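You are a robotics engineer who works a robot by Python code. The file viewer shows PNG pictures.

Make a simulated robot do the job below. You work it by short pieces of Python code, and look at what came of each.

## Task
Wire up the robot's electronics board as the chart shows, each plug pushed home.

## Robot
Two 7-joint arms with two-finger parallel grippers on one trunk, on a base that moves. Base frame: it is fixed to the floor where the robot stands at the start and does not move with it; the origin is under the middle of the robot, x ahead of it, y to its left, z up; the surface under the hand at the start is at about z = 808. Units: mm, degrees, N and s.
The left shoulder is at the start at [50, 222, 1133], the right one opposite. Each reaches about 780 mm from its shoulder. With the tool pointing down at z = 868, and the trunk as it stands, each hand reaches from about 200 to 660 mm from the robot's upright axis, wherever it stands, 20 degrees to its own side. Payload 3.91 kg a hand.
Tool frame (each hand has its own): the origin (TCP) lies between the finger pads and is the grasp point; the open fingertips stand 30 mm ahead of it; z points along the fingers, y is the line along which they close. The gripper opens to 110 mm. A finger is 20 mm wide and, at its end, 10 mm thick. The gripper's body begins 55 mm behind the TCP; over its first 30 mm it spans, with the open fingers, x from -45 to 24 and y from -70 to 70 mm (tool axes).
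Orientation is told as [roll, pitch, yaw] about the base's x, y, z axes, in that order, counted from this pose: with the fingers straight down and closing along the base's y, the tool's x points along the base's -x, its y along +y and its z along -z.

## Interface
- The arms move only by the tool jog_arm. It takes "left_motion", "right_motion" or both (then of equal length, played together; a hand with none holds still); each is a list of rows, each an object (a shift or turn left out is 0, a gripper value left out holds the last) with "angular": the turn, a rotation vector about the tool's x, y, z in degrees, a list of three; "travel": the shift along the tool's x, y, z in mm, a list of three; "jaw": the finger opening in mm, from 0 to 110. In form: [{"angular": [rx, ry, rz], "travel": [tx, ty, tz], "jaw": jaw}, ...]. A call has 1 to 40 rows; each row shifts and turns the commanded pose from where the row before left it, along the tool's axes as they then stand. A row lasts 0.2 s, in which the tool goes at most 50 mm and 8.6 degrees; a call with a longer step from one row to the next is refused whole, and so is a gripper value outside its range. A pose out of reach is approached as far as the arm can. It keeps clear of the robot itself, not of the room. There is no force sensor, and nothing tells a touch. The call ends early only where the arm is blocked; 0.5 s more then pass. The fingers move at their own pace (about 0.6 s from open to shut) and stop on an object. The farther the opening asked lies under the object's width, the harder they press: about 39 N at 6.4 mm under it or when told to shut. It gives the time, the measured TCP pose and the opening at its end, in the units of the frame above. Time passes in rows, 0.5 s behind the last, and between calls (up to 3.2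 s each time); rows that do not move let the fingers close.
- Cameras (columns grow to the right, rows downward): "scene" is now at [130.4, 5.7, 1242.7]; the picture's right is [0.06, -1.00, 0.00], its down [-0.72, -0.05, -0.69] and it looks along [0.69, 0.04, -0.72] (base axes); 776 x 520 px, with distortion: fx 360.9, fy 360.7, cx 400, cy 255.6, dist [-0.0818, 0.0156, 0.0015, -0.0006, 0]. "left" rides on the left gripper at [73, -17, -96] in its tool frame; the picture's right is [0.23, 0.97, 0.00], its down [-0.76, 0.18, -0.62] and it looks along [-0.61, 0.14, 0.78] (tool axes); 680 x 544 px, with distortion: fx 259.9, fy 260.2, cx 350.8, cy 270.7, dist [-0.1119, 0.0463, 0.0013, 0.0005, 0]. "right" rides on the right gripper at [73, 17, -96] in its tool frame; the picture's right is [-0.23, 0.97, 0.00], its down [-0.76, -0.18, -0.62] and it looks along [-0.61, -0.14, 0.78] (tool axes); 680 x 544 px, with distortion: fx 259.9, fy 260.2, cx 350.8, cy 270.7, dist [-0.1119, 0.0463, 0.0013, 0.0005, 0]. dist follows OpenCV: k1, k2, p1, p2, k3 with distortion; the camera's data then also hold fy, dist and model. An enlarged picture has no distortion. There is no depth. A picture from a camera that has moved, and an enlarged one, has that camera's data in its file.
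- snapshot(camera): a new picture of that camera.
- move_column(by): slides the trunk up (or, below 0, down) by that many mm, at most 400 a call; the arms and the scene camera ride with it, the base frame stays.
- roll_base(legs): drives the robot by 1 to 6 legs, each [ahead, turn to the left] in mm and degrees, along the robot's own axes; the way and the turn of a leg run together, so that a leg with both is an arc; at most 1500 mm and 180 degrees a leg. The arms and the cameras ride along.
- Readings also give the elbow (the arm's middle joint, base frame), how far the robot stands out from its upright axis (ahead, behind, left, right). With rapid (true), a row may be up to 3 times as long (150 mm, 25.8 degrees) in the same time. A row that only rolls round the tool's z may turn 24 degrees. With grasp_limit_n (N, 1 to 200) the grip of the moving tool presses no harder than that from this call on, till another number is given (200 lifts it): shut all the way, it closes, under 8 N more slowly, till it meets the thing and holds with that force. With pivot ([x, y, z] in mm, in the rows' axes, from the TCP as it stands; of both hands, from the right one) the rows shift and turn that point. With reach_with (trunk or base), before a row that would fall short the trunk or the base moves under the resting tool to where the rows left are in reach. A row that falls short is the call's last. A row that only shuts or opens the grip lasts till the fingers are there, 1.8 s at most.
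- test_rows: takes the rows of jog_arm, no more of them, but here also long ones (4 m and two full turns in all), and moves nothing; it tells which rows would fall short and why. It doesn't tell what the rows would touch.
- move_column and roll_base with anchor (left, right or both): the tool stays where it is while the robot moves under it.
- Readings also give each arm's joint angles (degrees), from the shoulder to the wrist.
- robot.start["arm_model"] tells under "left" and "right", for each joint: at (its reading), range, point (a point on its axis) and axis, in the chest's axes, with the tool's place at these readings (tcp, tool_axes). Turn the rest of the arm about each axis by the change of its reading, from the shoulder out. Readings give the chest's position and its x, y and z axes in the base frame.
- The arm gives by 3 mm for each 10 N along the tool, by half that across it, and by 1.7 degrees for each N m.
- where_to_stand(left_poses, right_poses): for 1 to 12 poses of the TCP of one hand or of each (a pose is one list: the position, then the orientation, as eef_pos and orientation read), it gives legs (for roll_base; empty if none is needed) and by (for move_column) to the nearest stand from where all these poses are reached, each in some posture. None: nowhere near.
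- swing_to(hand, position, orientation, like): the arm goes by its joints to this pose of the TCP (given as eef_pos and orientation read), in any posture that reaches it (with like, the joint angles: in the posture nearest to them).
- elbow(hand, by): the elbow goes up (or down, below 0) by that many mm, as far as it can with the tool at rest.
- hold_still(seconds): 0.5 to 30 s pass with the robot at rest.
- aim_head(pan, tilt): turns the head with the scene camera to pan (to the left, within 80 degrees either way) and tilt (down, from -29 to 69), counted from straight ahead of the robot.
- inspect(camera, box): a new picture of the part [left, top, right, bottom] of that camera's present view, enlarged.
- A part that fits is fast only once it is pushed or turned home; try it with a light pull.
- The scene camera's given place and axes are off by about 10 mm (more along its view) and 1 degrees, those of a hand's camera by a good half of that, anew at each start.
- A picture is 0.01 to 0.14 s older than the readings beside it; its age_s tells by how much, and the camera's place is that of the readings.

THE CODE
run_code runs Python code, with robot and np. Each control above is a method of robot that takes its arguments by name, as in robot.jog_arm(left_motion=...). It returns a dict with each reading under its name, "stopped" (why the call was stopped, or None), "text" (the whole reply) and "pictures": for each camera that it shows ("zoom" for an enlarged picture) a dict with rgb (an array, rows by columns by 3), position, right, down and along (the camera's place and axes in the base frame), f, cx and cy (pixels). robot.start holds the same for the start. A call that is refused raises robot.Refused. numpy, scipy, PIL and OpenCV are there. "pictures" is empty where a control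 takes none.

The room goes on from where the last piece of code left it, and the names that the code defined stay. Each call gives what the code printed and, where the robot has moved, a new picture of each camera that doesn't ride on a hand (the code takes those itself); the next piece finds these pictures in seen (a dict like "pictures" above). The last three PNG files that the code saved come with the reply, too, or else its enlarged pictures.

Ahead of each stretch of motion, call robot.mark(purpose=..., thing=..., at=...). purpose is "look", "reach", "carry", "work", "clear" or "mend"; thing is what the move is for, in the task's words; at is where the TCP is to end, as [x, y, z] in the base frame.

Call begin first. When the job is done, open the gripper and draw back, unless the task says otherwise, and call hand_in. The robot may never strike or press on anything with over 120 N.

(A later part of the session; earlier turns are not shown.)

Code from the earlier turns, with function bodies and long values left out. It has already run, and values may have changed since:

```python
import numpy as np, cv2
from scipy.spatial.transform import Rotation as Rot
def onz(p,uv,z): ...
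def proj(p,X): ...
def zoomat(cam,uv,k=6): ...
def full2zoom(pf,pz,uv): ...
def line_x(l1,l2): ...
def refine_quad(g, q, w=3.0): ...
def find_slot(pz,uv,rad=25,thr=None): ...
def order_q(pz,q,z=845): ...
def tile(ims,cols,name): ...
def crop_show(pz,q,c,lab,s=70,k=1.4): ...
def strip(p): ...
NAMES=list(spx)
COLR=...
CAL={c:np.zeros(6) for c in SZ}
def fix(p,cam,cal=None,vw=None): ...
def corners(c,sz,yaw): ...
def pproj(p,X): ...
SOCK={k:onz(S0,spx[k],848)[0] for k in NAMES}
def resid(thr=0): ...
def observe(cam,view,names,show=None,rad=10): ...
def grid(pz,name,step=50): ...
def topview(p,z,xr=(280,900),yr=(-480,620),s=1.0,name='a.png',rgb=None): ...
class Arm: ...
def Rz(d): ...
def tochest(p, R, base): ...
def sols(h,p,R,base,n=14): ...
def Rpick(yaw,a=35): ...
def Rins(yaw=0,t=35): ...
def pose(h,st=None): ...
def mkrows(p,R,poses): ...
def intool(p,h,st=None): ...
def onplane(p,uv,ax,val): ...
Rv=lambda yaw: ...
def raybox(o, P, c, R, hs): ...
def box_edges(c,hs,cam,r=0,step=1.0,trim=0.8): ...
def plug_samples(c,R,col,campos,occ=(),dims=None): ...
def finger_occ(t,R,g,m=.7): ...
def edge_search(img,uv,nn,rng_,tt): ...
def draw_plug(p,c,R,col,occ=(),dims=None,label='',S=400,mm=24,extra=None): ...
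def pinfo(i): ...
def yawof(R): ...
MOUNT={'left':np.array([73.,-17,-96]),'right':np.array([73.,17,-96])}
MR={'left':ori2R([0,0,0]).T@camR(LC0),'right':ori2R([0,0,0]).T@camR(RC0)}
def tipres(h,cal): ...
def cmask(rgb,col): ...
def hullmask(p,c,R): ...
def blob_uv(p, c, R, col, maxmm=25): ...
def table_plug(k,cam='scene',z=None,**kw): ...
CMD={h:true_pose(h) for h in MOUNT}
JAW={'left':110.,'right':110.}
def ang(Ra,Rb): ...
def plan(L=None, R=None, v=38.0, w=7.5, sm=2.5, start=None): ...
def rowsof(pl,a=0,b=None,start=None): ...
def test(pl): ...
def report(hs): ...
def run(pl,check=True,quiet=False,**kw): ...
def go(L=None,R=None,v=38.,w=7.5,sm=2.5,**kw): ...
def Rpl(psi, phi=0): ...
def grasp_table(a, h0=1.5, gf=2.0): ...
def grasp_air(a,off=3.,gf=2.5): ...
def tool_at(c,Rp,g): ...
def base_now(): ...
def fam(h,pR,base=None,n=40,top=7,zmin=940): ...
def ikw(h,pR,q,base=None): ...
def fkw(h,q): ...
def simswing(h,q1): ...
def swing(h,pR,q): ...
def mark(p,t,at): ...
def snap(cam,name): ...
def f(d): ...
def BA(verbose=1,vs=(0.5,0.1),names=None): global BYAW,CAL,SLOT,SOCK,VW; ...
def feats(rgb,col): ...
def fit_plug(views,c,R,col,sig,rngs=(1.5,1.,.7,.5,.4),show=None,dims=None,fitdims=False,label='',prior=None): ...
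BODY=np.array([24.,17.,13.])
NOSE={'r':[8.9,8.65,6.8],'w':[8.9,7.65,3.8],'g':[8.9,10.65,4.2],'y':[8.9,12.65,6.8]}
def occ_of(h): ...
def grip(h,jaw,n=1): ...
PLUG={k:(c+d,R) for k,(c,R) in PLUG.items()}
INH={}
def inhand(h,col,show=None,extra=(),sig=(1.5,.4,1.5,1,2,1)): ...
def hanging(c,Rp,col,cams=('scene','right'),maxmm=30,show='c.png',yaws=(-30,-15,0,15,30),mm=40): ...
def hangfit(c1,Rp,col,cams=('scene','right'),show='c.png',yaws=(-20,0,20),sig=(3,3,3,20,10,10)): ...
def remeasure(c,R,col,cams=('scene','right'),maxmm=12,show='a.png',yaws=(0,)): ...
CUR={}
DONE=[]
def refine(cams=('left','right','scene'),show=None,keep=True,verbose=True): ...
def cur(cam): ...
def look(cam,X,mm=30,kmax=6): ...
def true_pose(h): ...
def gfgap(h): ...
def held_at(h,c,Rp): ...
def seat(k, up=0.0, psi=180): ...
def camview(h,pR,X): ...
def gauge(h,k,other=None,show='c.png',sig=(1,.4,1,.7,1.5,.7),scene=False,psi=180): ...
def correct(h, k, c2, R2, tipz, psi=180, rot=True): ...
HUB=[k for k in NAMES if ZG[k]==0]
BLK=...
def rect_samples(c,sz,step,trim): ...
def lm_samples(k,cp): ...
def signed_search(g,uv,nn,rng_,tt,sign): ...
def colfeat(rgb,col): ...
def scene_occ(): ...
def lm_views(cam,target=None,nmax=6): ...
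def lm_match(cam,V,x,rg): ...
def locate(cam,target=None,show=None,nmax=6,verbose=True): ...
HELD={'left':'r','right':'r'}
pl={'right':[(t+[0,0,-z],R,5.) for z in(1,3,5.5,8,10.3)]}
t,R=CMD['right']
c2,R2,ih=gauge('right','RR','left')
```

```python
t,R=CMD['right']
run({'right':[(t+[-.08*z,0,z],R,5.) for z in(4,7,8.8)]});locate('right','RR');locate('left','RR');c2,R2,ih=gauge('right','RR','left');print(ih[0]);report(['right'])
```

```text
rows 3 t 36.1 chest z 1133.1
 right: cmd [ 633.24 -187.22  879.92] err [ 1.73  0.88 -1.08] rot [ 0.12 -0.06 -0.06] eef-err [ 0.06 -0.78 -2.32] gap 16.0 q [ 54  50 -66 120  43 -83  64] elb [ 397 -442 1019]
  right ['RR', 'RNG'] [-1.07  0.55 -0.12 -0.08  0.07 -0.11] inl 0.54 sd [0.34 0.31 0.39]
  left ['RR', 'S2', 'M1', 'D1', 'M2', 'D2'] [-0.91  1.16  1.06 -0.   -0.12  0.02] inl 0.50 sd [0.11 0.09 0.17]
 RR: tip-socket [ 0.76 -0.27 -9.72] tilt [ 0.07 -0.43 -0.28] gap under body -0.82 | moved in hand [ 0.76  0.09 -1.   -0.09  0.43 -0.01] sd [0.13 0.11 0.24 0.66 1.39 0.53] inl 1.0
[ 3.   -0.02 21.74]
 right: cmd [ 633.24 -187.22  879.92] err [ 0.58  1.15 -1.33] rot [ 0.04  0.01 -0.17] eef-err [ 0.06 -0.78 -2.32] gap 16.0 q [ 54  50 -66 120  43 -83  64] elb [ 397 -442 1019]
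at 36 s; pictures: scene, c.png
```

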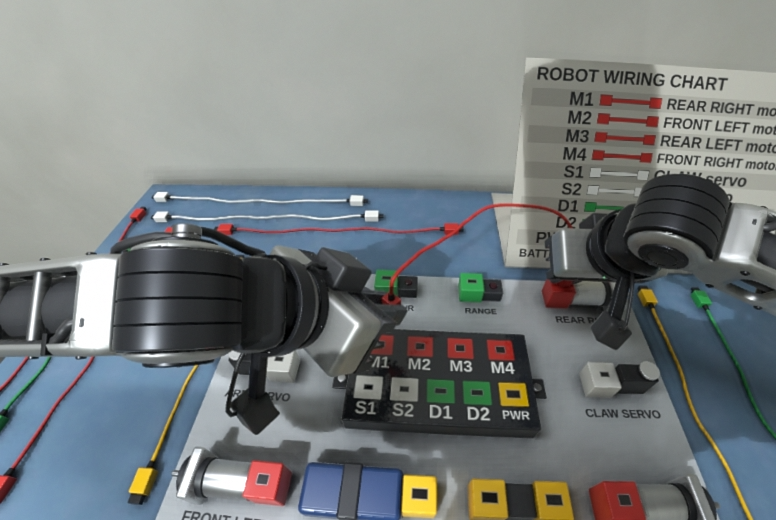

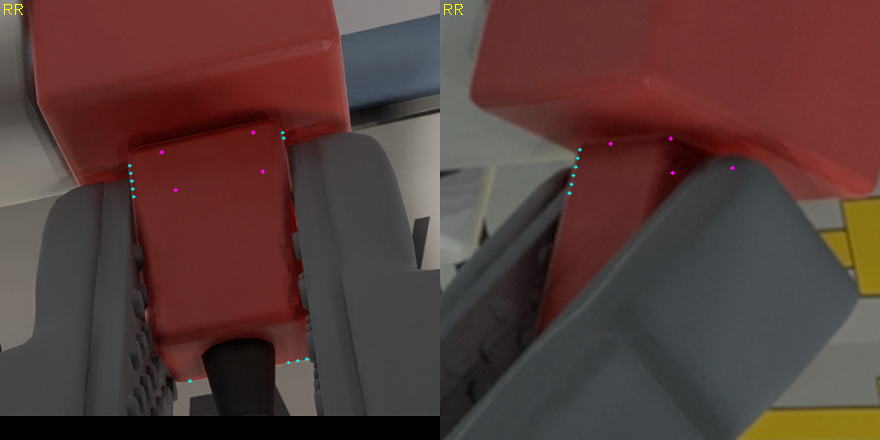

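```python
def letgo(h,k,jaw=30.,back=42):
    t,R=CMD[h];t=t-[0,0,1.2];DONE.append(k);HELD.pop(h,None)
    return [(t,R,jaw),(t,R,jaw)],(t-R[:,2]*back+[0,0,6],R,jaw)
def chain(first,L=None,R=None,**kw):
    # rows 'first' (dict hand->list of poses), then a planned stretch from their end
    global JAW
    st={h:(first[h][-1][:2] if h in first else CMD[h]) for h in CMD};j0=dict(JAW);JAW={h:(first[h][-1][2] if h in first else JAW[h]) for h in JAW}
    try:pl=plan(L,R,start=st,**kw)
    finally:JAW=j0
    n=len(next(iter(first.values())));m=len(next(iter(pl.values())));out={}
    for h in set(pl)|set(first):
        a=first.get(h,[CMD[h]+(JAW[h],)]*n);out[h]=a+pl.get(h,[a[-1]]*m)
    return out
ga=grasp_air(30,3.,3.5)
op,bk=letgo('right','RR')
vw=tool_at([535,-115,895],Rpl(240,90),ga)+(55,)
print(camview('right',vw,SOCK['M1']+[0,0,5]))
Lw=[None,held_at('left',*seat('M1',35)),held_at('left',*seat('M1',13))]
pl=chain({'right':op},Lw,[bk,(vw[0]+[5,-12,12],vw[1],55),vw],v=[30,30,12],sm=2.5)
mark('carry','red plug to M1',Lw[-1][0]);run(pl)
locate('left','M1');locate('right','M1');c2,R2,ih=gauge('left','M1','right');print(ih[0]);snap('right','a.png');snap('left','b.png')
c2,R2,ih=gauge('left','M1','right')
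```

```text
('uv', array([448., 248.]), 'blocked', False, 'elev 23 az 74 dist 306')
rows 16 t 39.8 chest z 1132.7
 right: cmd [ 530.33 -123.09  917.48] err [0.16 2.64 0.97] rot [-0.25  0.03 -0.05] eef-err [0.57 1.29 0.72] gap 54.8 q [ 56  59 -65 135  69 -69  12] elb [ 375 -470 1043]
 left: cmd [515.61  54.62 882.19] err [ 1.2  -0.4   0.02] rot [-0.24 -0.15 -0.05] eef-err [ 1.89 -0.52 -0.49] gap 15.8 q [  47   26  -84  137    6 -109   86] elb [430 335 944]
  left ['M1', 'S1', 'S2', 'D1', 'M2', 'M3'] [-0.16  0.98  0.83  0.07 -0.04  0.02] inl 0.58 sd [0.06 0.09 0.09]
  right ['PWR', 'M4', 'D2', 'RR', 'M3', 'D1'] [ 0.35 -0.04  0.32 -0.04 -0.16  0.03] inl 0.58 sd [0.15 0.13 0.17]
 M1: tip-socket [0.28 0.46 5.22] tilt [-0.42  1.13 -0.17] gap under body 14.12 | moved in hand [-0.09 -0.04  0.41  0.14 -1.31  0.25] sd [0.28 0.14 0.73 0.5  0.83 0.4 ] inl 0.82
[-4.63  0.31 29.87]
 M1: tip-socket [0.3  0.46 5.21] tilt [-0.42  1.13 -0.18] gap under body 14.11 | moved in hand [-0.08 -0.04  0.4   0.14 -1.32  0.25] sd [0.27 0.14 0.72 0.5  0.83 0.4 ] inl 0.82
at 40 s; pictures: scene, a.png, b.png, c.png
```

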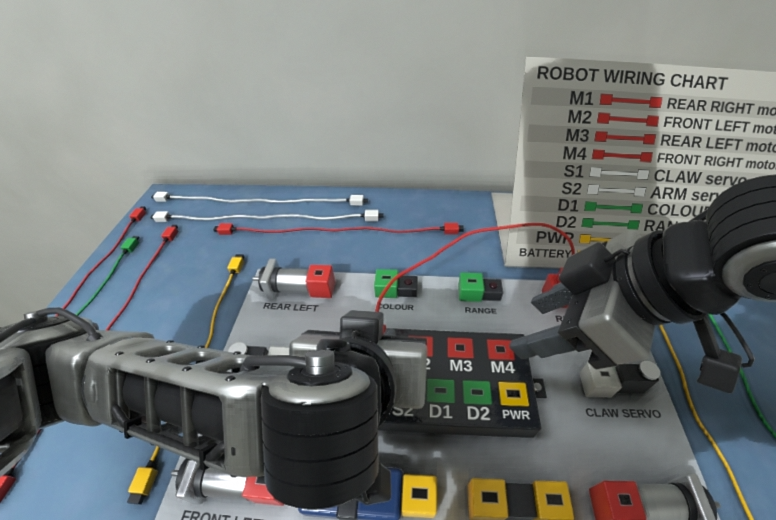

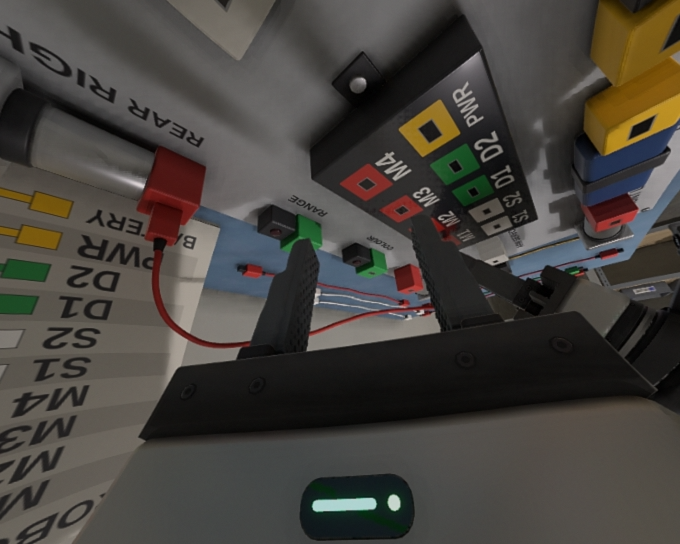

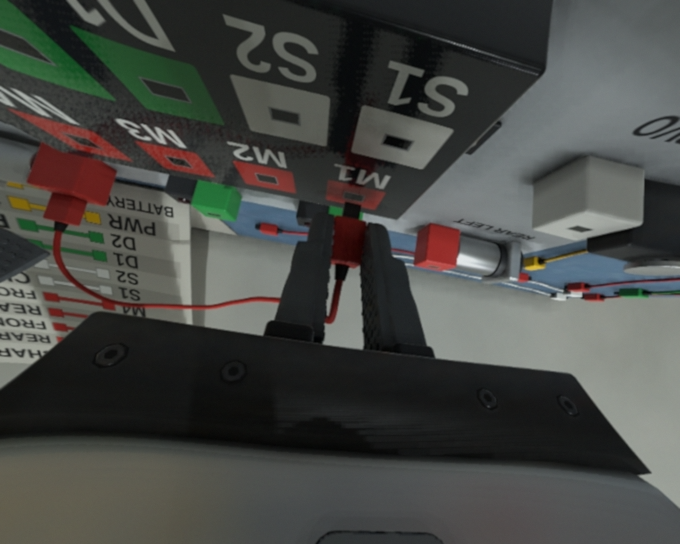

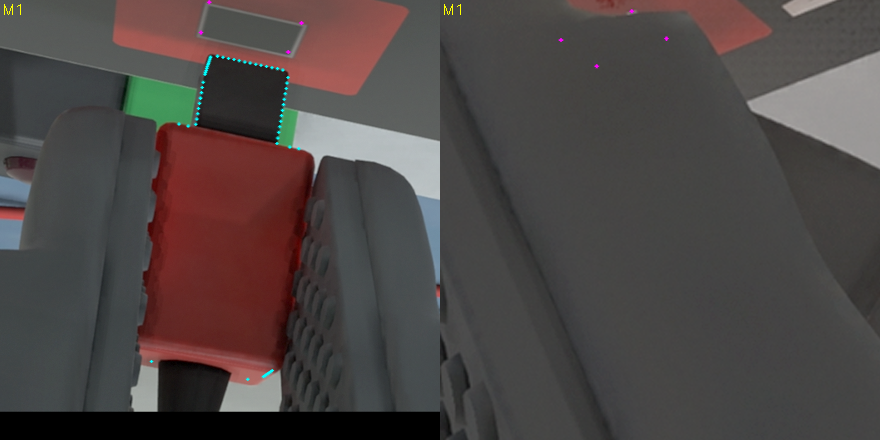

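```python
w=correct('left','M1',c2,R2,2.5,rot=False);mark('work','red plug into M1',w[0]-[0,0,12])
go([w],[CMD['right']+(100.,)],v=6,sm=2)
def measure(h,k,other=None,show='c.png',**kw):
    locate(h,k,verbose=False)
    if other:locate(other,k,verbose=False)
    o=gauge(h,k,other,show,**kw);print('  in hand',o[2][0],'err',true_pose(h)[0]-CMD[h][0]);return o
c2,R2,ih=measure('left','M1','right',sig=(1.5,.5,1.5,1,2,1))
```

```text
rows 3 t 41.0 chest z 1132.7
 left: cmd [515.31  54.15 879.48] err [ 1.07 -0.03  0.91] rot [-0.08 -0.02 -0.12] eef-err [1.39 0.15 1.42] gap 15.8 q [  47   26  -85  137    5 -109   87] elb [433 337 943]
 right: cmd [ 530.33 -123.09  917.48] err [0.26 2.73 0.95] rot [-0.25  0.04 -0.06] eef-err [0.67 1.29 0.72] gap 99.9 q [ 56  59 -65 135  69 -69  12] elb [ 374 -469 1047]
 M1: tip-socket [0.73 0.53 2.78] tilt [-0.54  1.44 -0.49] gap under body 11.68 | moved in hand [ 0.14 -0.12 -0.16  0.44 -1.63  0.41] sd [0.07 0.13 0.19 0.52 0.56 0.43] inl 0.57
  in hand [-4.89  0.41 30.43] err [1.33 1.14 1.44]
at 41 s; pictures: scene, c.png
```

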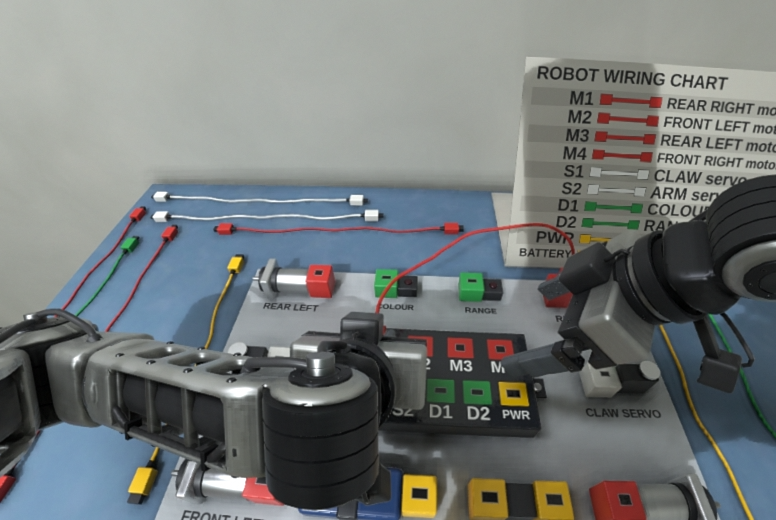

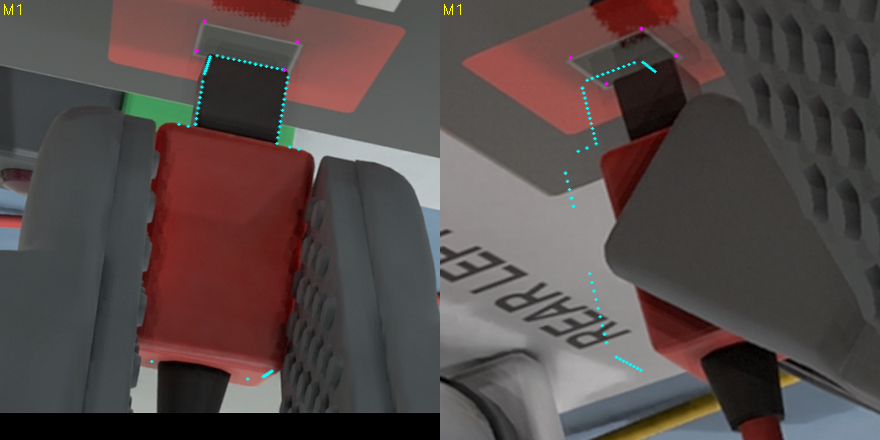

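```python
def gauge(h,k,other=None,show='c.png',sig=(1,.4,1,.7,1.5,.7),scene=False,psi=180,scan=(0,),pitch=(0,)):
    col=COLR[k];t,R=true_pose(h);ci,Ri=INH[h];c,Rp=t+R@ci,R@Ri
    own=[(t+R@[0,s*(8.5-.6+8),-13],R,np.array([10.3,8,43.3])) for s in(-1,1)];oc=[(a,b,hs-[.7,.5,1.2]) for a,b,hs in occ_of('left')+occ_of('right')]
    sk=(SOCK[k]-[0,0,15],np.eye(3),np.array([15,15,15.]))
    vs=[(look(h,c+Rp@[8,0,0],22),own+[sk])]+[(look(cm,c+Rp@[8,0,0],24),oc+[sk]) for cm in ([other] if other else [])+(['scene'] if scene else [])]
    los=c-vs[0][0]['position'];los/=np.linalg.norm(los);best=None
    for s in scan:
        for pt in pitch:
            o=fit_plug(vs,c+s*los,Rp@Rot.from_euler('y',pt,degrees=True).as_matrix(),col,sig,rngs=(1.2,.9,.7,.5,.4))
            if best is None or o[2]['inl']*o[2]['n']>best[2]['inl']*best[2]['n']:best=o
    c2,R2,i=best;sq=corners(SOCK[k],SLOT[col],BYAW)
    if show:tile([draw_plug(p,c2,R2,col,o,None,k,S=440,mm=24,extra=sq) for p,o in vs],len(vs),show)
    tip=c2+R2@[BODY[0]/2+NOSE[col][0],0,0];e=Rot.from_matrix(R2@seat(k,0,psi)[1].T).as_rotvec(degrees=True)
    print(f' {k}: tip-socket {tip-SOCK[k]} tilt {e} gap under body {c2[2]-BODY[0]/2-SOCK[k][2]:.2f} | moved in hand {Rp.T@(c2-c)} sd {i["sd"]} inl {i["inl"]} n {i["n"]}')
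    return c2,R2,(R.T@(c2-t),R.T@R2)
c2,R2,ih=gauge('left','M1','right',sig=(1.5,.7,1.5,1.5,3,1.5),scan=(-5,-3.5,-2,0));print(ih[0])
INH['left']=ih;print(gfgap('left'));c2,R2,ih=gauge('left','M1','right',sig=(1.5,.7,1.5,1.5,3,1.5));print(ih[0])
```

```text
M1: tip-socket [-2.65  0.25  4.36] tilt [-0.07 -1.61  0.46] gap under body 13.25 | moved in hand [-1.45  0.35  4.32] sd [0.05 0.08 0.08 0.64 0.24 0.24] inl 0.77 n 104
[-2.78 -0.21 26.19]
(np.float64(0.54), np.float64(6.81))
 M1: tip-socket [-2.67  0.27  4.37] tilt [-0.05 -1.68  0.8 ] gap under body 13.26 | moved in hand [-0.01 -0.    0.04] sd [0.05 0.08 0.08 0.6  0.24 0.26] inl 0.79 n 102
[-2.75 -0.2  26.15]
at 41 s; pictures: c.png
```

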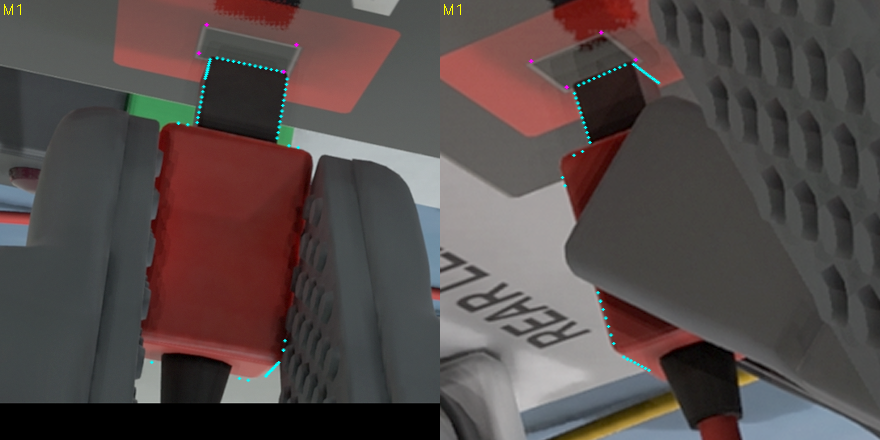

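```python
INH['left']=ih;TZ=800.5
def correct(h,k,c2,R2,tipz,psi=180,rot=.7):
    col=COLR[k];cs,Rs=seat(k,NOSE[col][0]+tipz,psi);dR=Rot.from_rotvec(float(rot)*Rot.from_matrix(Rs@R2.T).as_rotvec()).as_matrix();t,R=CMD[h]
    L=BODY[0]/2+NOSE[col][0];tip=c2+R2[:,0]*L;tips=cs+Rs[:,0]*L
    return tips+dR@(t-tip),dR@R
w=correct('left','M1',c2,R2,1.8);go([w],v=5,sm=1);c2,R2,ih=measure('left','M1','right')
```

```text
rows 2 t 42.0 chest z 1132.7
 left: cmd [518.73  54.07 877.36] err [ 1.42 -0.44  0.71] rot [-0.25  0.    0.09] eef-err [1.27 0.73 1.14] gap 15.8 q [  47   27  -84  136    7 -108   86] elb [433 341 946]
 M1: tip-socket [-0.4  -0.47  2.58] tilt [-0.1  -0.38  0.7 ] gap under body 11.48 | moved in hand [-0.01 -0.03 -0.  ] sd [0.05 0.07 0.07 0.46 0.24 0.23] inl 0.86 n 102
  in hand [-2.76 -0.17 26.14] err [1.04 0.58 2.24]
at 42 s; pictures: scene, c.png
```

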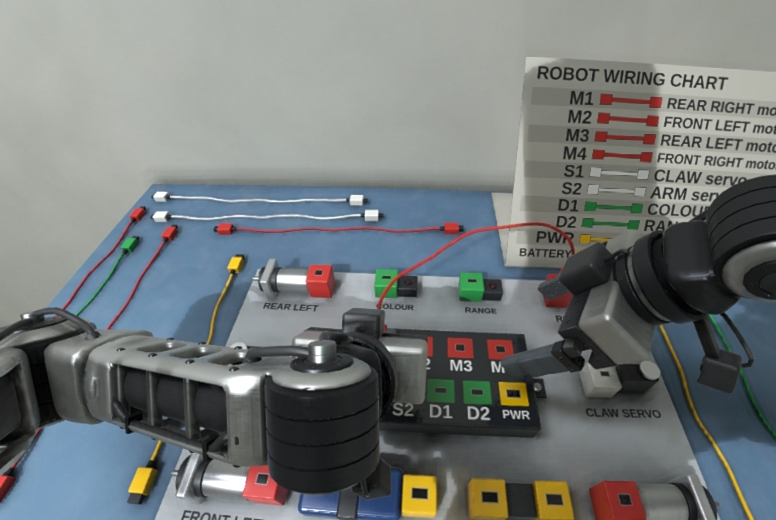

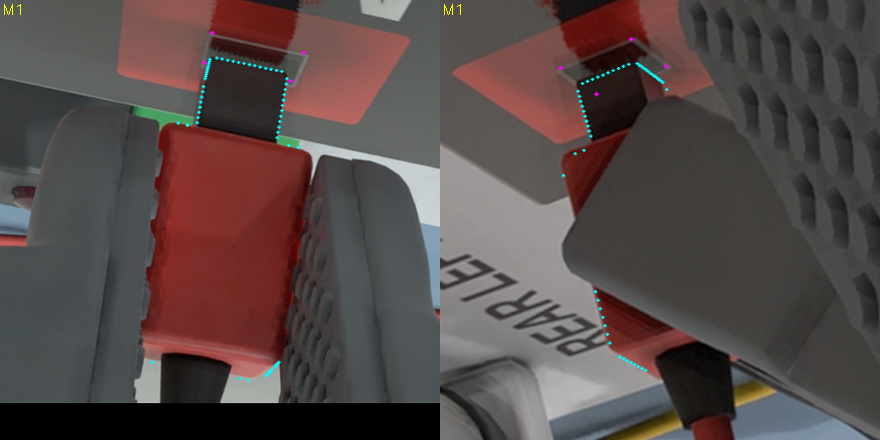

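```python
def depth(h,k):
    locate(h,k,verbose=False);t,R=true_pose(h);c=t+R@INH[h][0];Rp=R@INH[h][1];tip=c+Rp[:,0]*20.9
    return tip-SOCK[k],c[2]-12-SOCK[k][2]
def push(h,k,c2,R2,other=None,over=6.8,psi=180,gain=.8):
    tip=c2+R2[:,0]*20.9-SOCK[k];t,R=CMD[h];t=t-gain*np.r_[tip[:2],0];z0=t[2]-tip[2];J=JAW[h];fw=-Rz(psi)[:,0]
    tl=np.degrees(np.arccos(-R[2,2]));kx=.10 if tl<36 else .16
    run({h:[(np.r_[t[:2],z],R,J) for z in(z0+min(tip[2]-.5,1.2),z0-1.5,z0-4,z0-6.5)]},check=False,quiet=True)
    d,gap=depth(h,k);print('  entered',d)
    if d[2]>-2.0:print('NOT ENTERED');measure(h,k,other,psi=psi);raise RuntimeError('not entered')
    zz=np.linspace(6.5,9.6+over,5)[1:]
    run({h:[(np.r_[t[:2],z0-z]+fw*kx*max(0,z-8),R,J) for z in zz]},check=False,quiet=True)
    d,gap=depth(h,k);print('  pressed: tip',d,'gap %.2f'%gap,'err',true_pose(h)[0]-CMD[h][0]);return t,z0,gap
def pull(h,k,t,z0,gap,other=None,up=1.7,psi=180):
    t1,R=CMD[h];J=JAW[h];tg=np.r_[t[:2],z0-8.9+gap+up]
    run({h:[(t1+(tg-t1)*s,R,J) for s in(.5,.85,1)]},check=False,quiet=True)
    d,gap=depth(h,k);print('  pulled: tip',d,'gap %.2f'%gap);return measure(h,k,other,psi=psi)
INH['left']=ih;pr_=push('left','M1',c2,R2,'right');measure('left','M1','right');
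```

```text
entered [-0.14  0.35 -3.56]
  pressed: tip [-0.1   0.31 -8.55] gap 0.34 err [-1.02  0.87  9.71]
 M1: tip-socket [-0.27  0.35 -8.83] tilt [-0.21 -0.79  0.88] gap under body 0.06 | moved in hand [ 0.27 -0.1  -0.04] sd [0.11 0.35 0.16 0.69 0.69 0.54] inl 0.79 n 21
  in hand [-2.6  -0.06 26.36] err [-1.01  0.86  9.7 ]
at 44 s; pictures: scene, c.png
```

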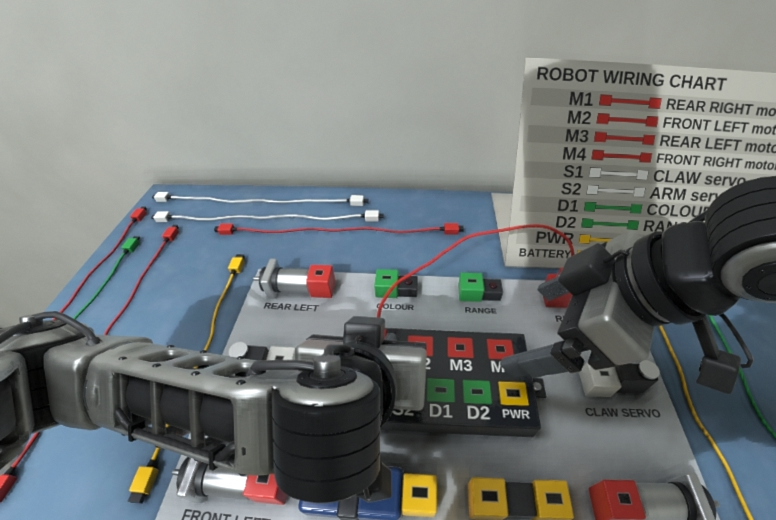

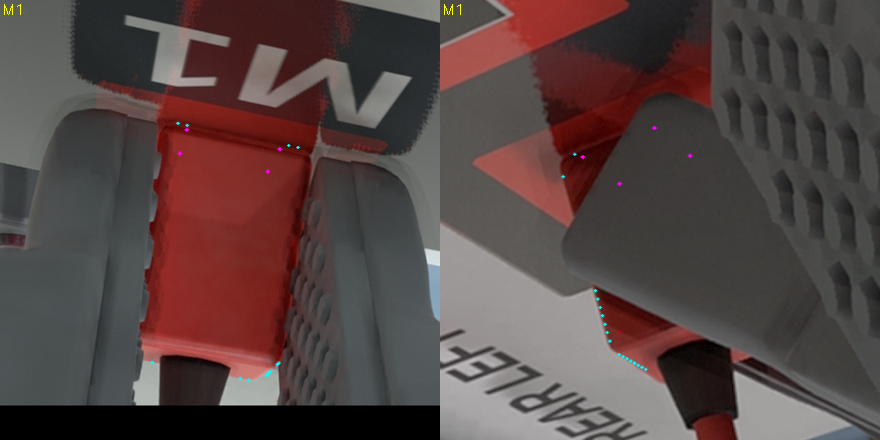

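```python
z=look('right',SOCK['M1']+[3,0,2],14);a=z['rgb']
o=pull('left','M1',*pr_,'right')
z=look('right',SOCK['M1']+[3,0,2],14);z2=look('left',SOCK['M1']+[-6,0,0],14)
def cropX(p,X,mm=12,S=440,gam=.7):
    cc=pproj(p,X)[0];sc=p['f']/((X-p['position'])@p['along']);k=S/(2*mm*sc);A=np.array([[k,0,S/2-k*cc[0]],[0,k,S/2-k*cc[1]]])
    return (255*(cv2.warpAffine(p['rgb'],A,(S,S),flags=cv2.INTER_CUBIC)/255.)**gam).astype(np.uint8)
z3=look('right',SOCK['RR'],14)
tile([cropX(z,SOCK['M1']+[3,-8,0]),cropX(z2,SOCK['M1']+[-6,0,0]),cropX(z3,SOCK['RR']+[-3,0,0],16)],3,'a.png')
```

```text
pulled: tip [-0.21  0.34 -8.49] gap 0.41
 M1: tip-socket [-0.44  0.39 -8.74] tilt [0.01 0.25 0.81] gap under body 0.16 | moved in hand [ 0.26 -0.1  -0.06] sd [0.11 0.35 0.16 0.68 0.69 0.54] inl 0.83 n 22
  in hand [-2.62 -0.07 26.37] err [0.82 0.8  0.59]
at 45 s; pictures: scene, c.png, a.png
```

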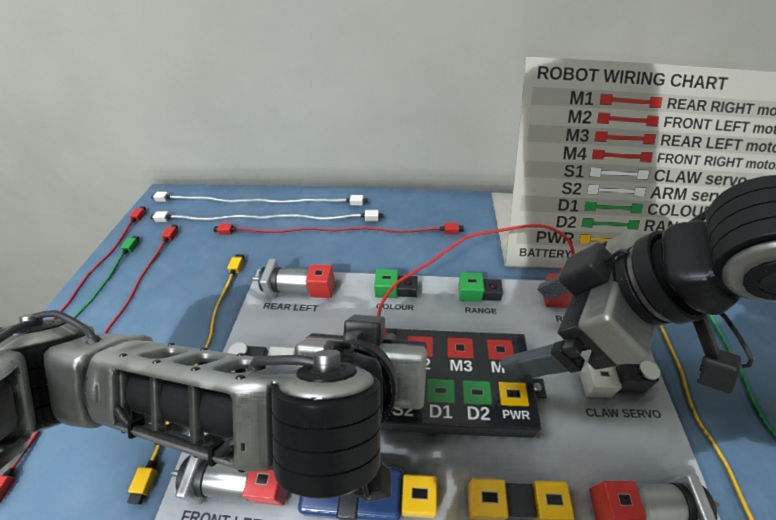

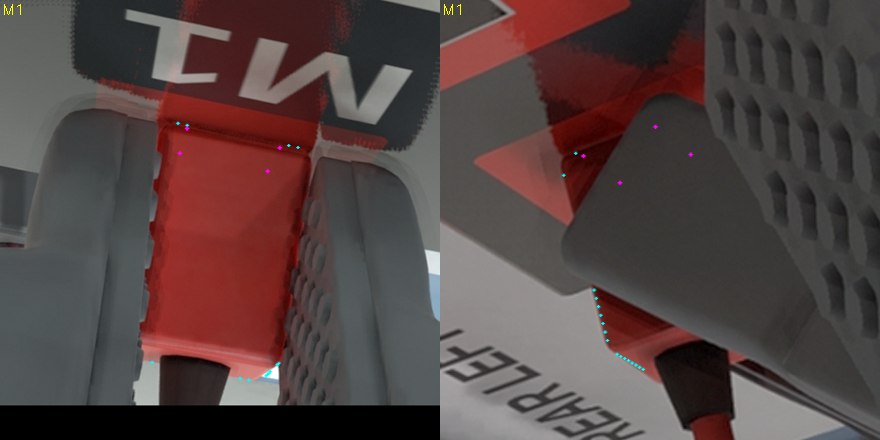

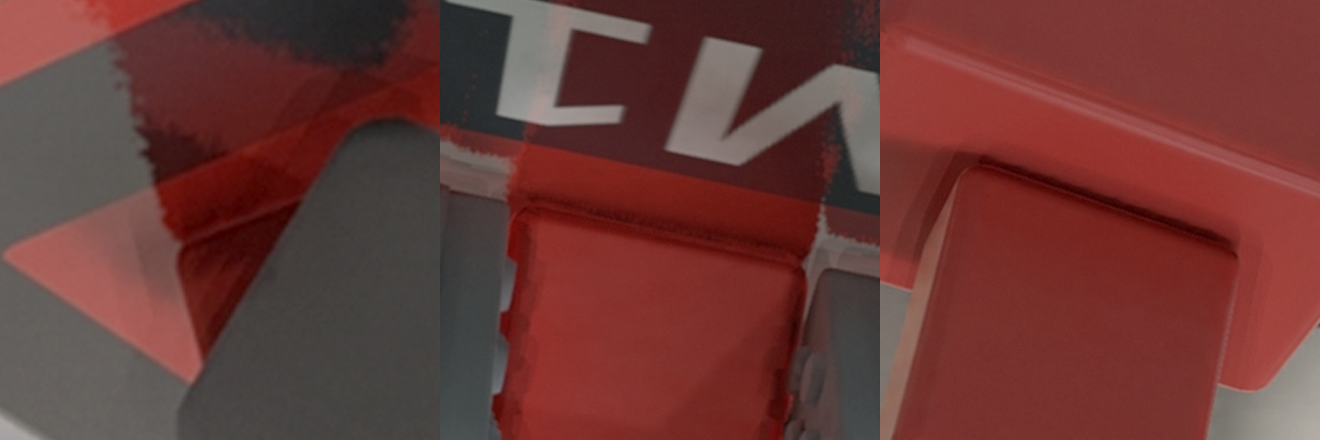

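```python
def tplug(k,cam='scene'):
    c,R,i=table_plug(k,cam);PLUG[k]=(c,R);print(' ',k,cam,c,yawof(R).round(1),i['inl']);return c,R
PLUG={k:(np.r_[c[:2],TZ+6.5],R) for k,(c,R) in PLUG.items()}
locate('scene');c,Rp=tplug('rC0');tplug('rC1')
g=grasp_table(35,1.2,3.0);pg,Rg=tool_at(c,Rp,g)
op,bk=letgo('left','M1')
waitR=tool_at([520,-150,1010],Rpl(270,90),ga)+(60,)
Lw=[bk,(np.array([540,150,985.]),Rpl(155,70)@g[1],36),(pg+[-40,-10,95],Rpl(100,8)@g[1],36),(pg+[0,0,22],Rg,36)]
pl=chain({'left':op},Lw,[None,None,waitR],v=[30,38,38,25],sm=2.5);print(test(pl))
```

```text
scene ['BAT', 'FIN', 'FL', 'FOUT', 'S2', 'D1', 'S1', 'D2', 'FR', 'PWR', 'M2', 'M3'] [-0.66  0.25 -0.03 -0.01 -0.06  0.  ] inl 0.73 sd [0.24 0.33 0.13]
  rC0 scene [765.27 352.55 807.  ] 92.9 0.93
  rC1 scene [785.21 -42.23 807.  ] -87.3 0.82
left hand would fall short: row 6 (row 6: joint 4, 6 at its end (1 is at the shoulder); short by 11.0 mm and 2.0 degrees; another posture of the arm reaches the last pose; with reach_with the robot looks for a place from which the rows are in reach)
at 45 s; pictures: scene, 1529_zoom.png, 1531_zoom.png, 1533_zoom.png
```

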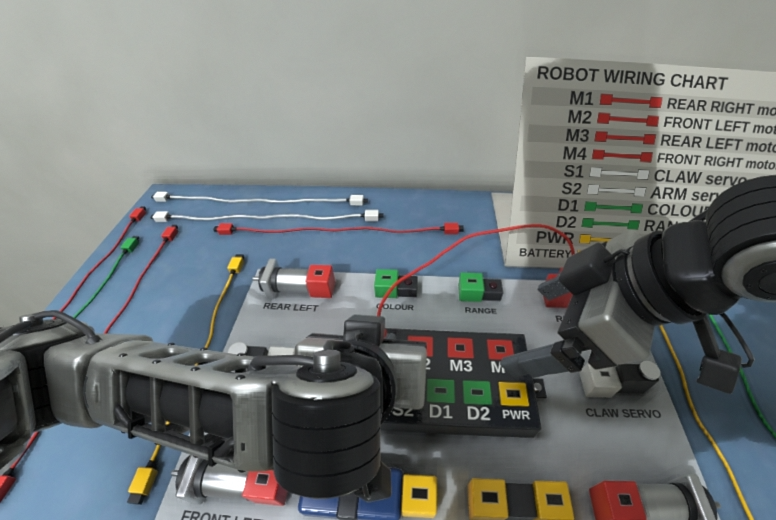

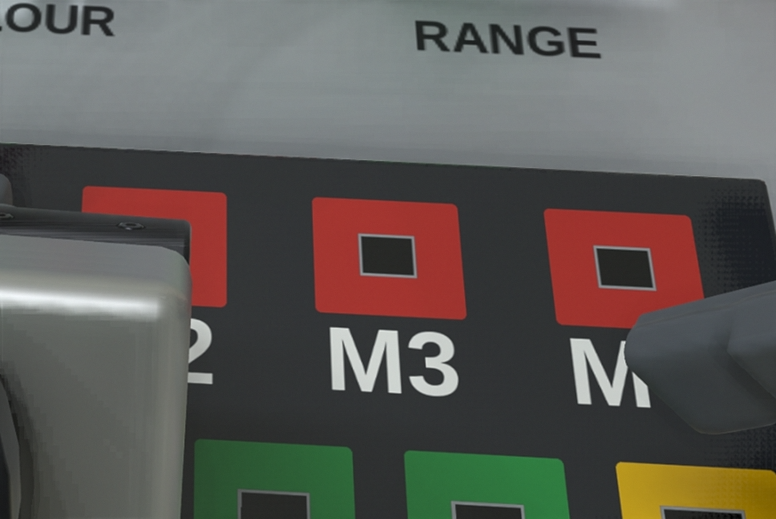

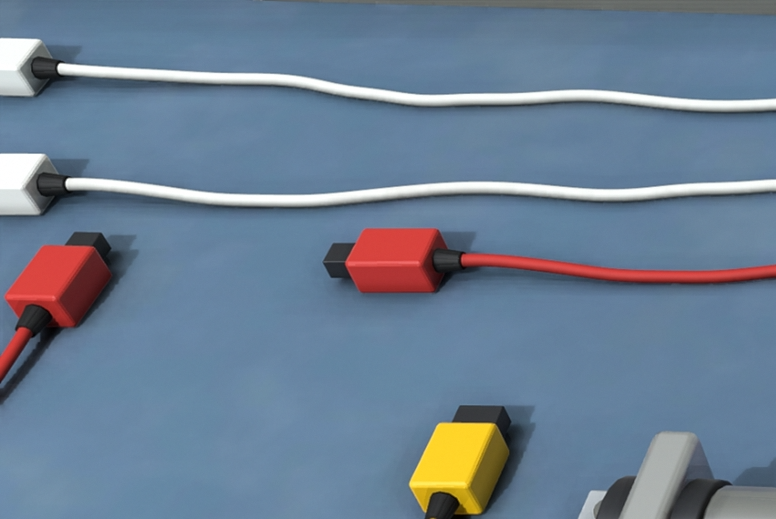

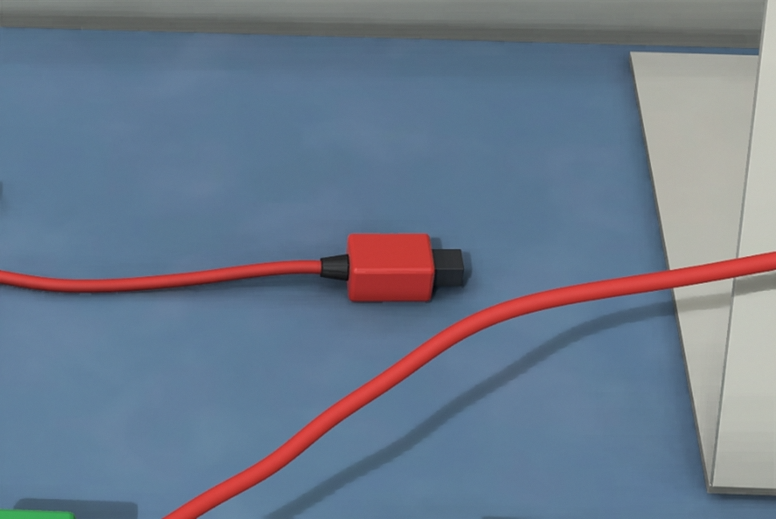

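```python
def tilt_up(R,d):return R@Rot.from_euler('y',d,degrees=True).as_matrix()
t,R=op[-1][:2];print(tilt_up(R,-12)[:,2],R[:,2])
bk=(t+[-14,0,34],tilt_up(R,-12),30.)
Lw=[bk,(np.array([545,150,985.]),Rpl(155,62)@g[1],36),(pg+[-40,-10,95],Rpl(100,8)@g[1],36),(pg+[0,0,22],Rg,36)]
pl=chain({'left':op},Lw,[None,None,waitR],v=[25,38,38,25],sm=2.5)
mark('clear','red plug in M1',bk[0]);mark('reach','red lead for M3 - rear left motor',pg);run(pl)
snap('left','a.png');snap('right','b.png');
```

```text
[ 0.82 -0.04 -0.58] [ 0.68 -0.04 -0.73]
NOT RUN: left hand would fall short: row 7, 8, 9, 10, 11 (row 7: joint 4 at its end (1 is at the shoulder); short by 18.0 mm and 7.0 degrees; another posture of the arm reaches the last pose; with reach_with the robot looks for a place from which the rows are in reach)
Traceback (most recent call last):
  File "code55", line 7, in <module>
    mark('clear','red plug in M1',bk[0]);mark('reach','red lead for M3 - rear left motor',pg);run(pl)
                                                                                              ~~~^^^^
  File "code24", line 43, in run
    if 'every row' not in t:print('NOT RUN:',t);raise RuntimeError(t)
                                                ^^^^^^^^^^^^^^^^^^^^^
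RuntimeError: left hand would fall short: row 7, 8, 9, 10, 11 (row 7: joint 4 at its end (1 is at the shoulder); short by 18.0 mm and 7.0 degrees; another posture of the arm reaches the last pose; with reach_with the robot looks for a place from which the rows are in reach)
at 45 s; pictures: scene
```

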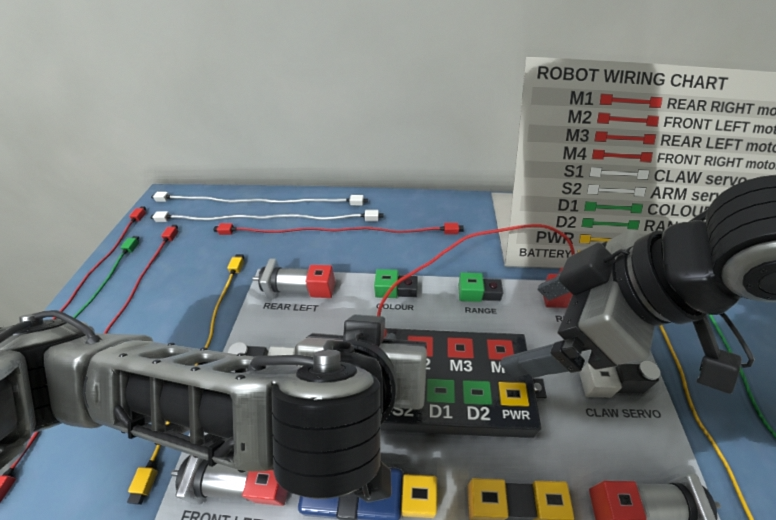

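```python
def obstacles():
    zt=SOCK['M1'][2];B=[((326,700),(-300,265),TZ+5),((458,562),(-124,86),zt)]
    for k in NAMES:
        x,y,z=SOCK[k]
        if k not in HUB:B.append(((x-16,x+16),(y-16,y+16),z))
        if k in('FL','RL'):B+=[((x-20,x+20),(y,y+105),z),((x-26,x+26),(y+66,y+84),z+8)]
        if k in('FR','RR'):B+=[((x-20,x+20),(y-105,y),z),((x-26,x+26),(y-84,y-66),z+8)]
        if k=='ARM':B.append(((x-13,x+13),(y,y+64),z+6))
        if k=='CLAW':B.append(((x-13,x+13),(y-64,y),z+6))
        if k=='BAT':B.append(((x-22,x+22),(y,y+122),z+2))
        if k in DONE:B+=[((x-6.5,x+6.5),(y-8.5,y+8.5),z+24),((x-4,x+4),(y-4,y+4),z+34)]
    return B
def boxpts(xr,yr,zr,st=8):
    ax=[np.linspace(a,b,max(2,int((b-a)/st)+1)) for a,b in(xr,yr,zr)];G=np.array(np.meshgrid(*ax,indexing='ij'));m=np.zeros(G.shape[1:],bool)
    m[[0,-1]]=1;m[:,[0,-1]]=1;m[:,:,[0,-1]]=1;return G[:,m].T
BODYPTS=np.vstack([boxpts((-36,16),(-57,57),(-78,-50)),boxpts((-36,24),(-57,57),(-112,-78)),boxpts((-62,-36),(-22,22),(-135,-85)),boxpts((-36,36),(-36,36),(-225,-112),12)])
CAMPTS={h:boxpts((-22,22),(-22,22),(-28,2),7)@MR[h].T+MOUNT[h]+MR[h]@CAL[h][:3] for h in MOUNT}
def clearance(pl):
    B=obstacles()
    for h,o in pl.items():
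        worst={}
        for j,(t,R,jw) in enumerate(o):
            g_=max(jw,17)/2;F=np.vstack([boxpts((-9,9),sorted((s*g_,s*(g_+10))),(2,29),4) for s in(-1,1)]+[boxpts((-10,10),sorted((s*g_,s*(g_+15))),(-50,2),6) for s in(-1,1)])
            for nm,P in(('finger',F),('body',BODYPTS),('cam',CAMPTS[h])):
                W=P@R.T+t;d=W[:,2]-TZ
                for xr,yr,z in B:
                    e=np.c_[np.maximum(xr[0]-W[:,0],W[:,0]-xr[1]),np.maximum(yr[0]-W[:,1],W[:,1]-yr[1]),W[:,2]-z];d=np.minimum(d,np.linalg.norm(np.maximum(e,0),axis=1)+np.minimum(e.max(1),0))
                ch=np.where(W[:,2]<1110,np.hypot(np.maximum(0,(705+(W[:,2]-TZ)*.25)-W[:,0]),np.maximum(0,W[:,1]+108)),999);d=np.minimum(np.minimum(d,ch),895-W[:,0])
                if d.min()<worst.get(nm,(999,))[0]:worst[nm]=(round(float(d.min()),1),j+1,W[d.argmin()].round().astype(int).tolist())
        print(' clear',h,len(o),worst)
t,R=op[-1][:2];bk=(t+[-14,0,34],tilt_up(R,14),30.)
Lw=[bk,(np.array([560,140,975.]),Rpl(155,55)@g[1],36),(pg+[-40,-10,95],Rpl(100,8)@g[1],36),(pg+[0,0,22],Rg,36)]
pl=chain({'left':op},Lw,[None,None,waitR],v=[25,38,38,25],sm=2.5);clearance(pl);print(test(pl))
```

```text
clear right 25 {'finger': (49.0, 1, [490, -92, 888]), 'body': (105.2, 9, [560, -185, 953]), 'cam': (97.0, 1, [473, -235, 938])}
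 clear left 25 {'finger': (0.1, 2, [533, 78, 839]), 'body': (44.6, 25, [712, 267, 848]), 'cam': (18.4, 1, [404, 62, 859])}
every row is in reach
at 45 s; pictures: scene
```

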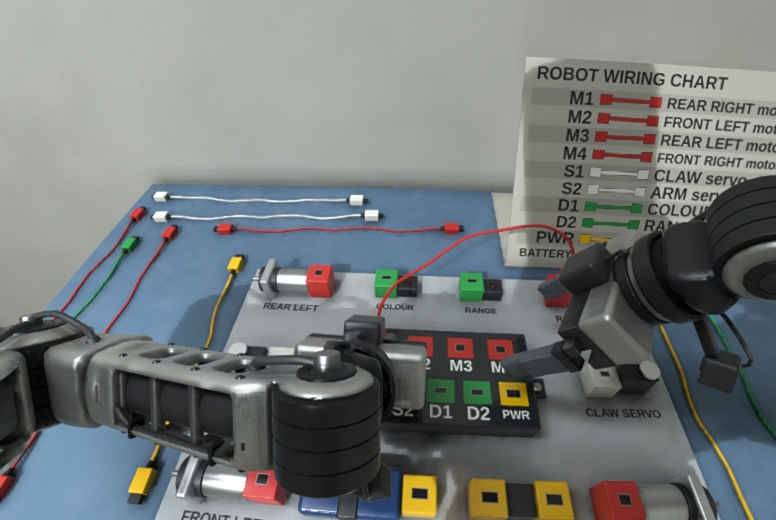

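```python
Lw=[bk,(np.array([522,75,950.]),Rpl(172,55)@g[1],36),(np.array([610,200,985.]),Rpl(135,38)@g[1],36),(pg+[-25,-10,85],Rpl(100,6)@g[1],36),(pg+[0,0,22],Rg,36)]
pl=chain({'left':op},Lw,[None,None,None,waitR],v=[25,35,40,40,25],sm=2.5);clearance(pl)
mark('reach','red lead for M3 - rear left motor',pg);run(pl)
snap('left','a.png');snap('right','b.png');
def lying(k,h,show='c.png'):
    c,R=PLUG[k];p=look(h,c,30);uv,s=blob_uv(p,c,R,k[0],10);c1=onz(p,uv,c[2])[0]
    c2,R2,i=fit_plug([(look(h,c1,22),occ_of(h))],c1,R,k[0],[2,2,.01,.01,.01,4],show=show,label=k);print(' ',k,c2,'shift',c2-c,'yaw %.1f'%yawof(R2),'inl',i['inl']);return c2,R2
c,Rp=lying('rC0','left')
```

```text
clear right 25 {'finger': (49.0, 1, [490, -92, 888]), 'body': (105.2, 13, [560, -185, 953]), 'cam': (97.0, 1, [473, -235, 938])}
 clear left 25 {'finger': (0.1, 2, [533, 78, 839]), 'body': (44.6, 25, [712, 267, 848]), 'cam': (18.4, 1, [404, 62, 859])}
rows 25 t 50.9 chest z 1131.1
 right: cmd [ 520.   -159.34 1032.48] err [0.05 1.62 0.84] rot [-0.2  -0.14  0.09] eef-err [0.7  0.64 0.42] gap 60.2 q [ 71  63 -53 126 108 -84 -27] elb [ 376 -478 1093]
 left: cmd [766.34 331.26 849.1 ] err [ 0.87  0.46 -0.76] rot [-0.11  0.11  0.31] eef-err [1.46 0.84 1.  ] gap 35.6 q [  81    8 -123   31   67  -92  -57] elb [ 521  249 1077]
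  rC0 [765.08 351.89 807.  ] shift [-0.19 -0.66 -0.  ] yaw 92.9 inl 0.83
at 51 s; pictures: scene, a.png, b.png, c.png
```

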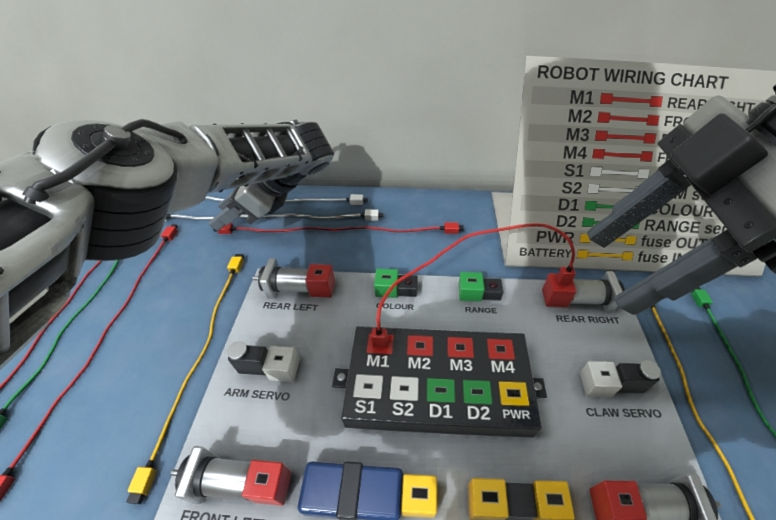

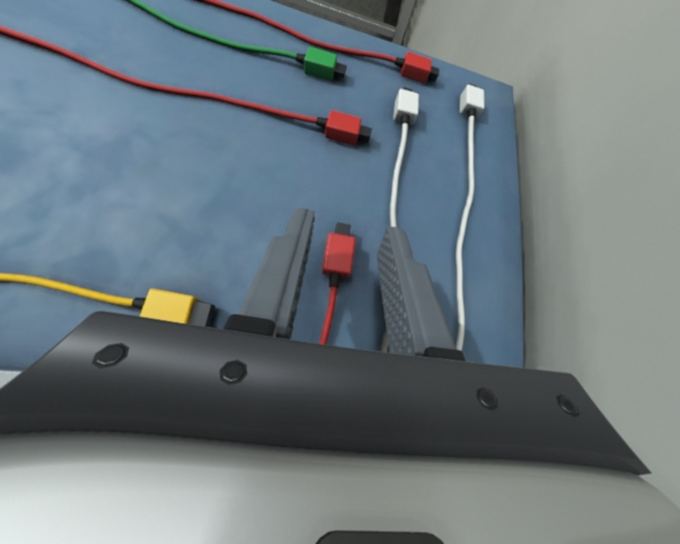

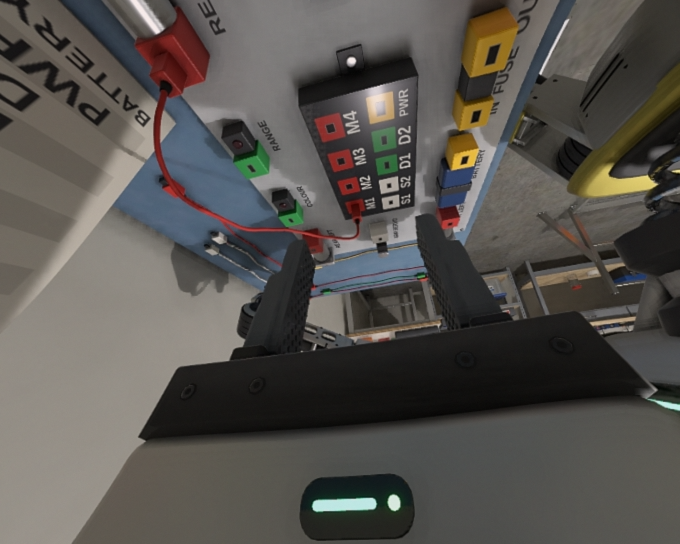

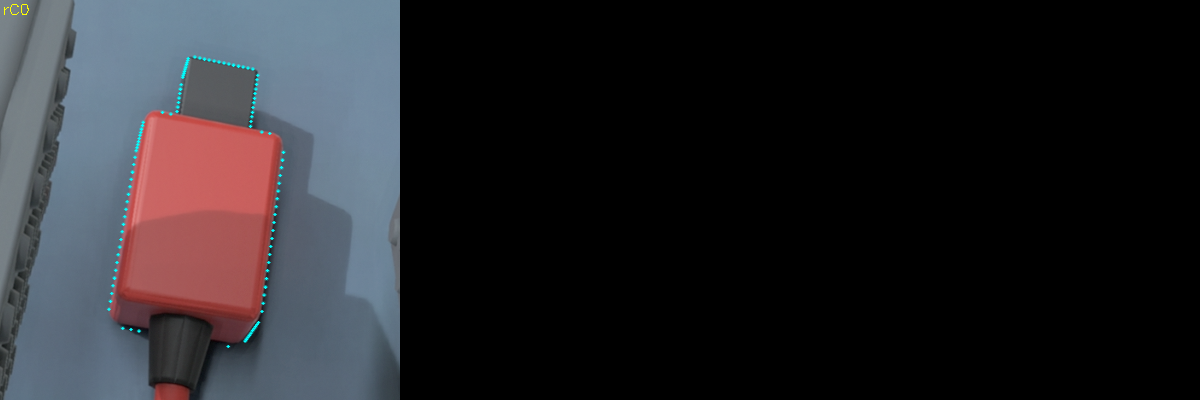

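```python
def seated(k,cams=('scene','right'),show=None):
    c,R=seat(k,-.4);oc=occ_of('left')+occ_of('right')+[(SOCK[k]-[0,0,14],np.eye(3),np.array([15,15,15.]))];col=COLR[k]
    vs=[(look(cm,c,22),oc) for cm in cams]
    return [np.hstack([draw_plug(p,c,R,col,o,None,k,S=330,mm=22) for p,o in vs])]
locate('scene');locate('right')
tile(seated('M1')+seated('RR'),2,'a.png')
def cable3d(col,cams=('scene','right'),box=((400,800),(-260,260),(805,1050)),st=4):
    # voxels that look like cable of this colour from all given cameras
    G=np.array(np.meshgrid(*[np.arange(a,b,st) for a,b in box],indexing='ij')).reshape(3,-1).T.astype(float);ok=np.ones(len(G),bool)
    for cm in cams:
        p=fix(robot.snapshot(camera=cm)['pictures'][cm],cm,None,cur(cm));f=p['rgb'].astype(float)+1;r_,g_,b_=f[...,0],f[...,1],f[...,2]
        m={'r':(r_>1.45*g_)&(r_>1.35*b_),'g':(g_>1.25*r_)&(g_>1.1*b_),'y':(r_>1.5*b_)&(g_>1.3*b_)&(g_>.6*r_)}[col]
        thick=cv2.dilate(cv2.morphologyEx(m.astype(np.uint8),cv2.MORPH_OPEN,np.ones((7,7),np.uint8)),np.ones((3,3),np.uint8));m=m&(thick==0)
        X=G[ok];d=(X-p['position'])@p['along'];uv=np.round(proj(p,X)).astype(int);H,W=m.shape;ins=(d>30)&(uv[:,0]>=0)&(uv[:,0]<W)&(uv[:,1]>=0)&(uv[:,1]<H)
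        v=np.zeros(len(X),bool);v[ins]=m[uv[ins,1],uv[ins,0]];ok[ok]=v
    return G[ok]
V=cable3d('r',st=3)
for y in range(60,-200,-25):
    s=V[(np.abs(V[:,1]-y)<4)&(V[:,2]>850)]
    if len(s):print(y,np.median(s,0),len(s))
```

```text
scene ['BAT', 'FIN', 'FL', 'FOUT', 'S2', 'D1', 'S1', 'D2', 'FR', 'PWR', 'M2', 'M1'] [-0.43  0.02  0.07  0.02 -0.04  0.  ] inl 0.75 sd [0.25 0.3  0.13]
  right ['RR', 'PWR', 'M4', 'FOUT', 'D2', 'M3'] [ 0.08  0.73 -0.21 -0.05  0.    0.06] inl 0.75 sd [0.32 0.25 0.2 ]
60 [685.  61. 892.] 23
35 [608.5  35.5 938.5] 6
10 [643.  10. 892.] 54
-15 [670. -14. 895.] 29
-40 [652. -38. 907.] 11
-65 [661. -65. 913.] 41
-90 [655. -89. 925.] 55
-115 [ 656.5 -113.   931. ] 52
-140 [ 641.5 -137.   946. ] 38
-165 [ 655. -164.  922.] 10
at 51 s; pictures: a.png
```

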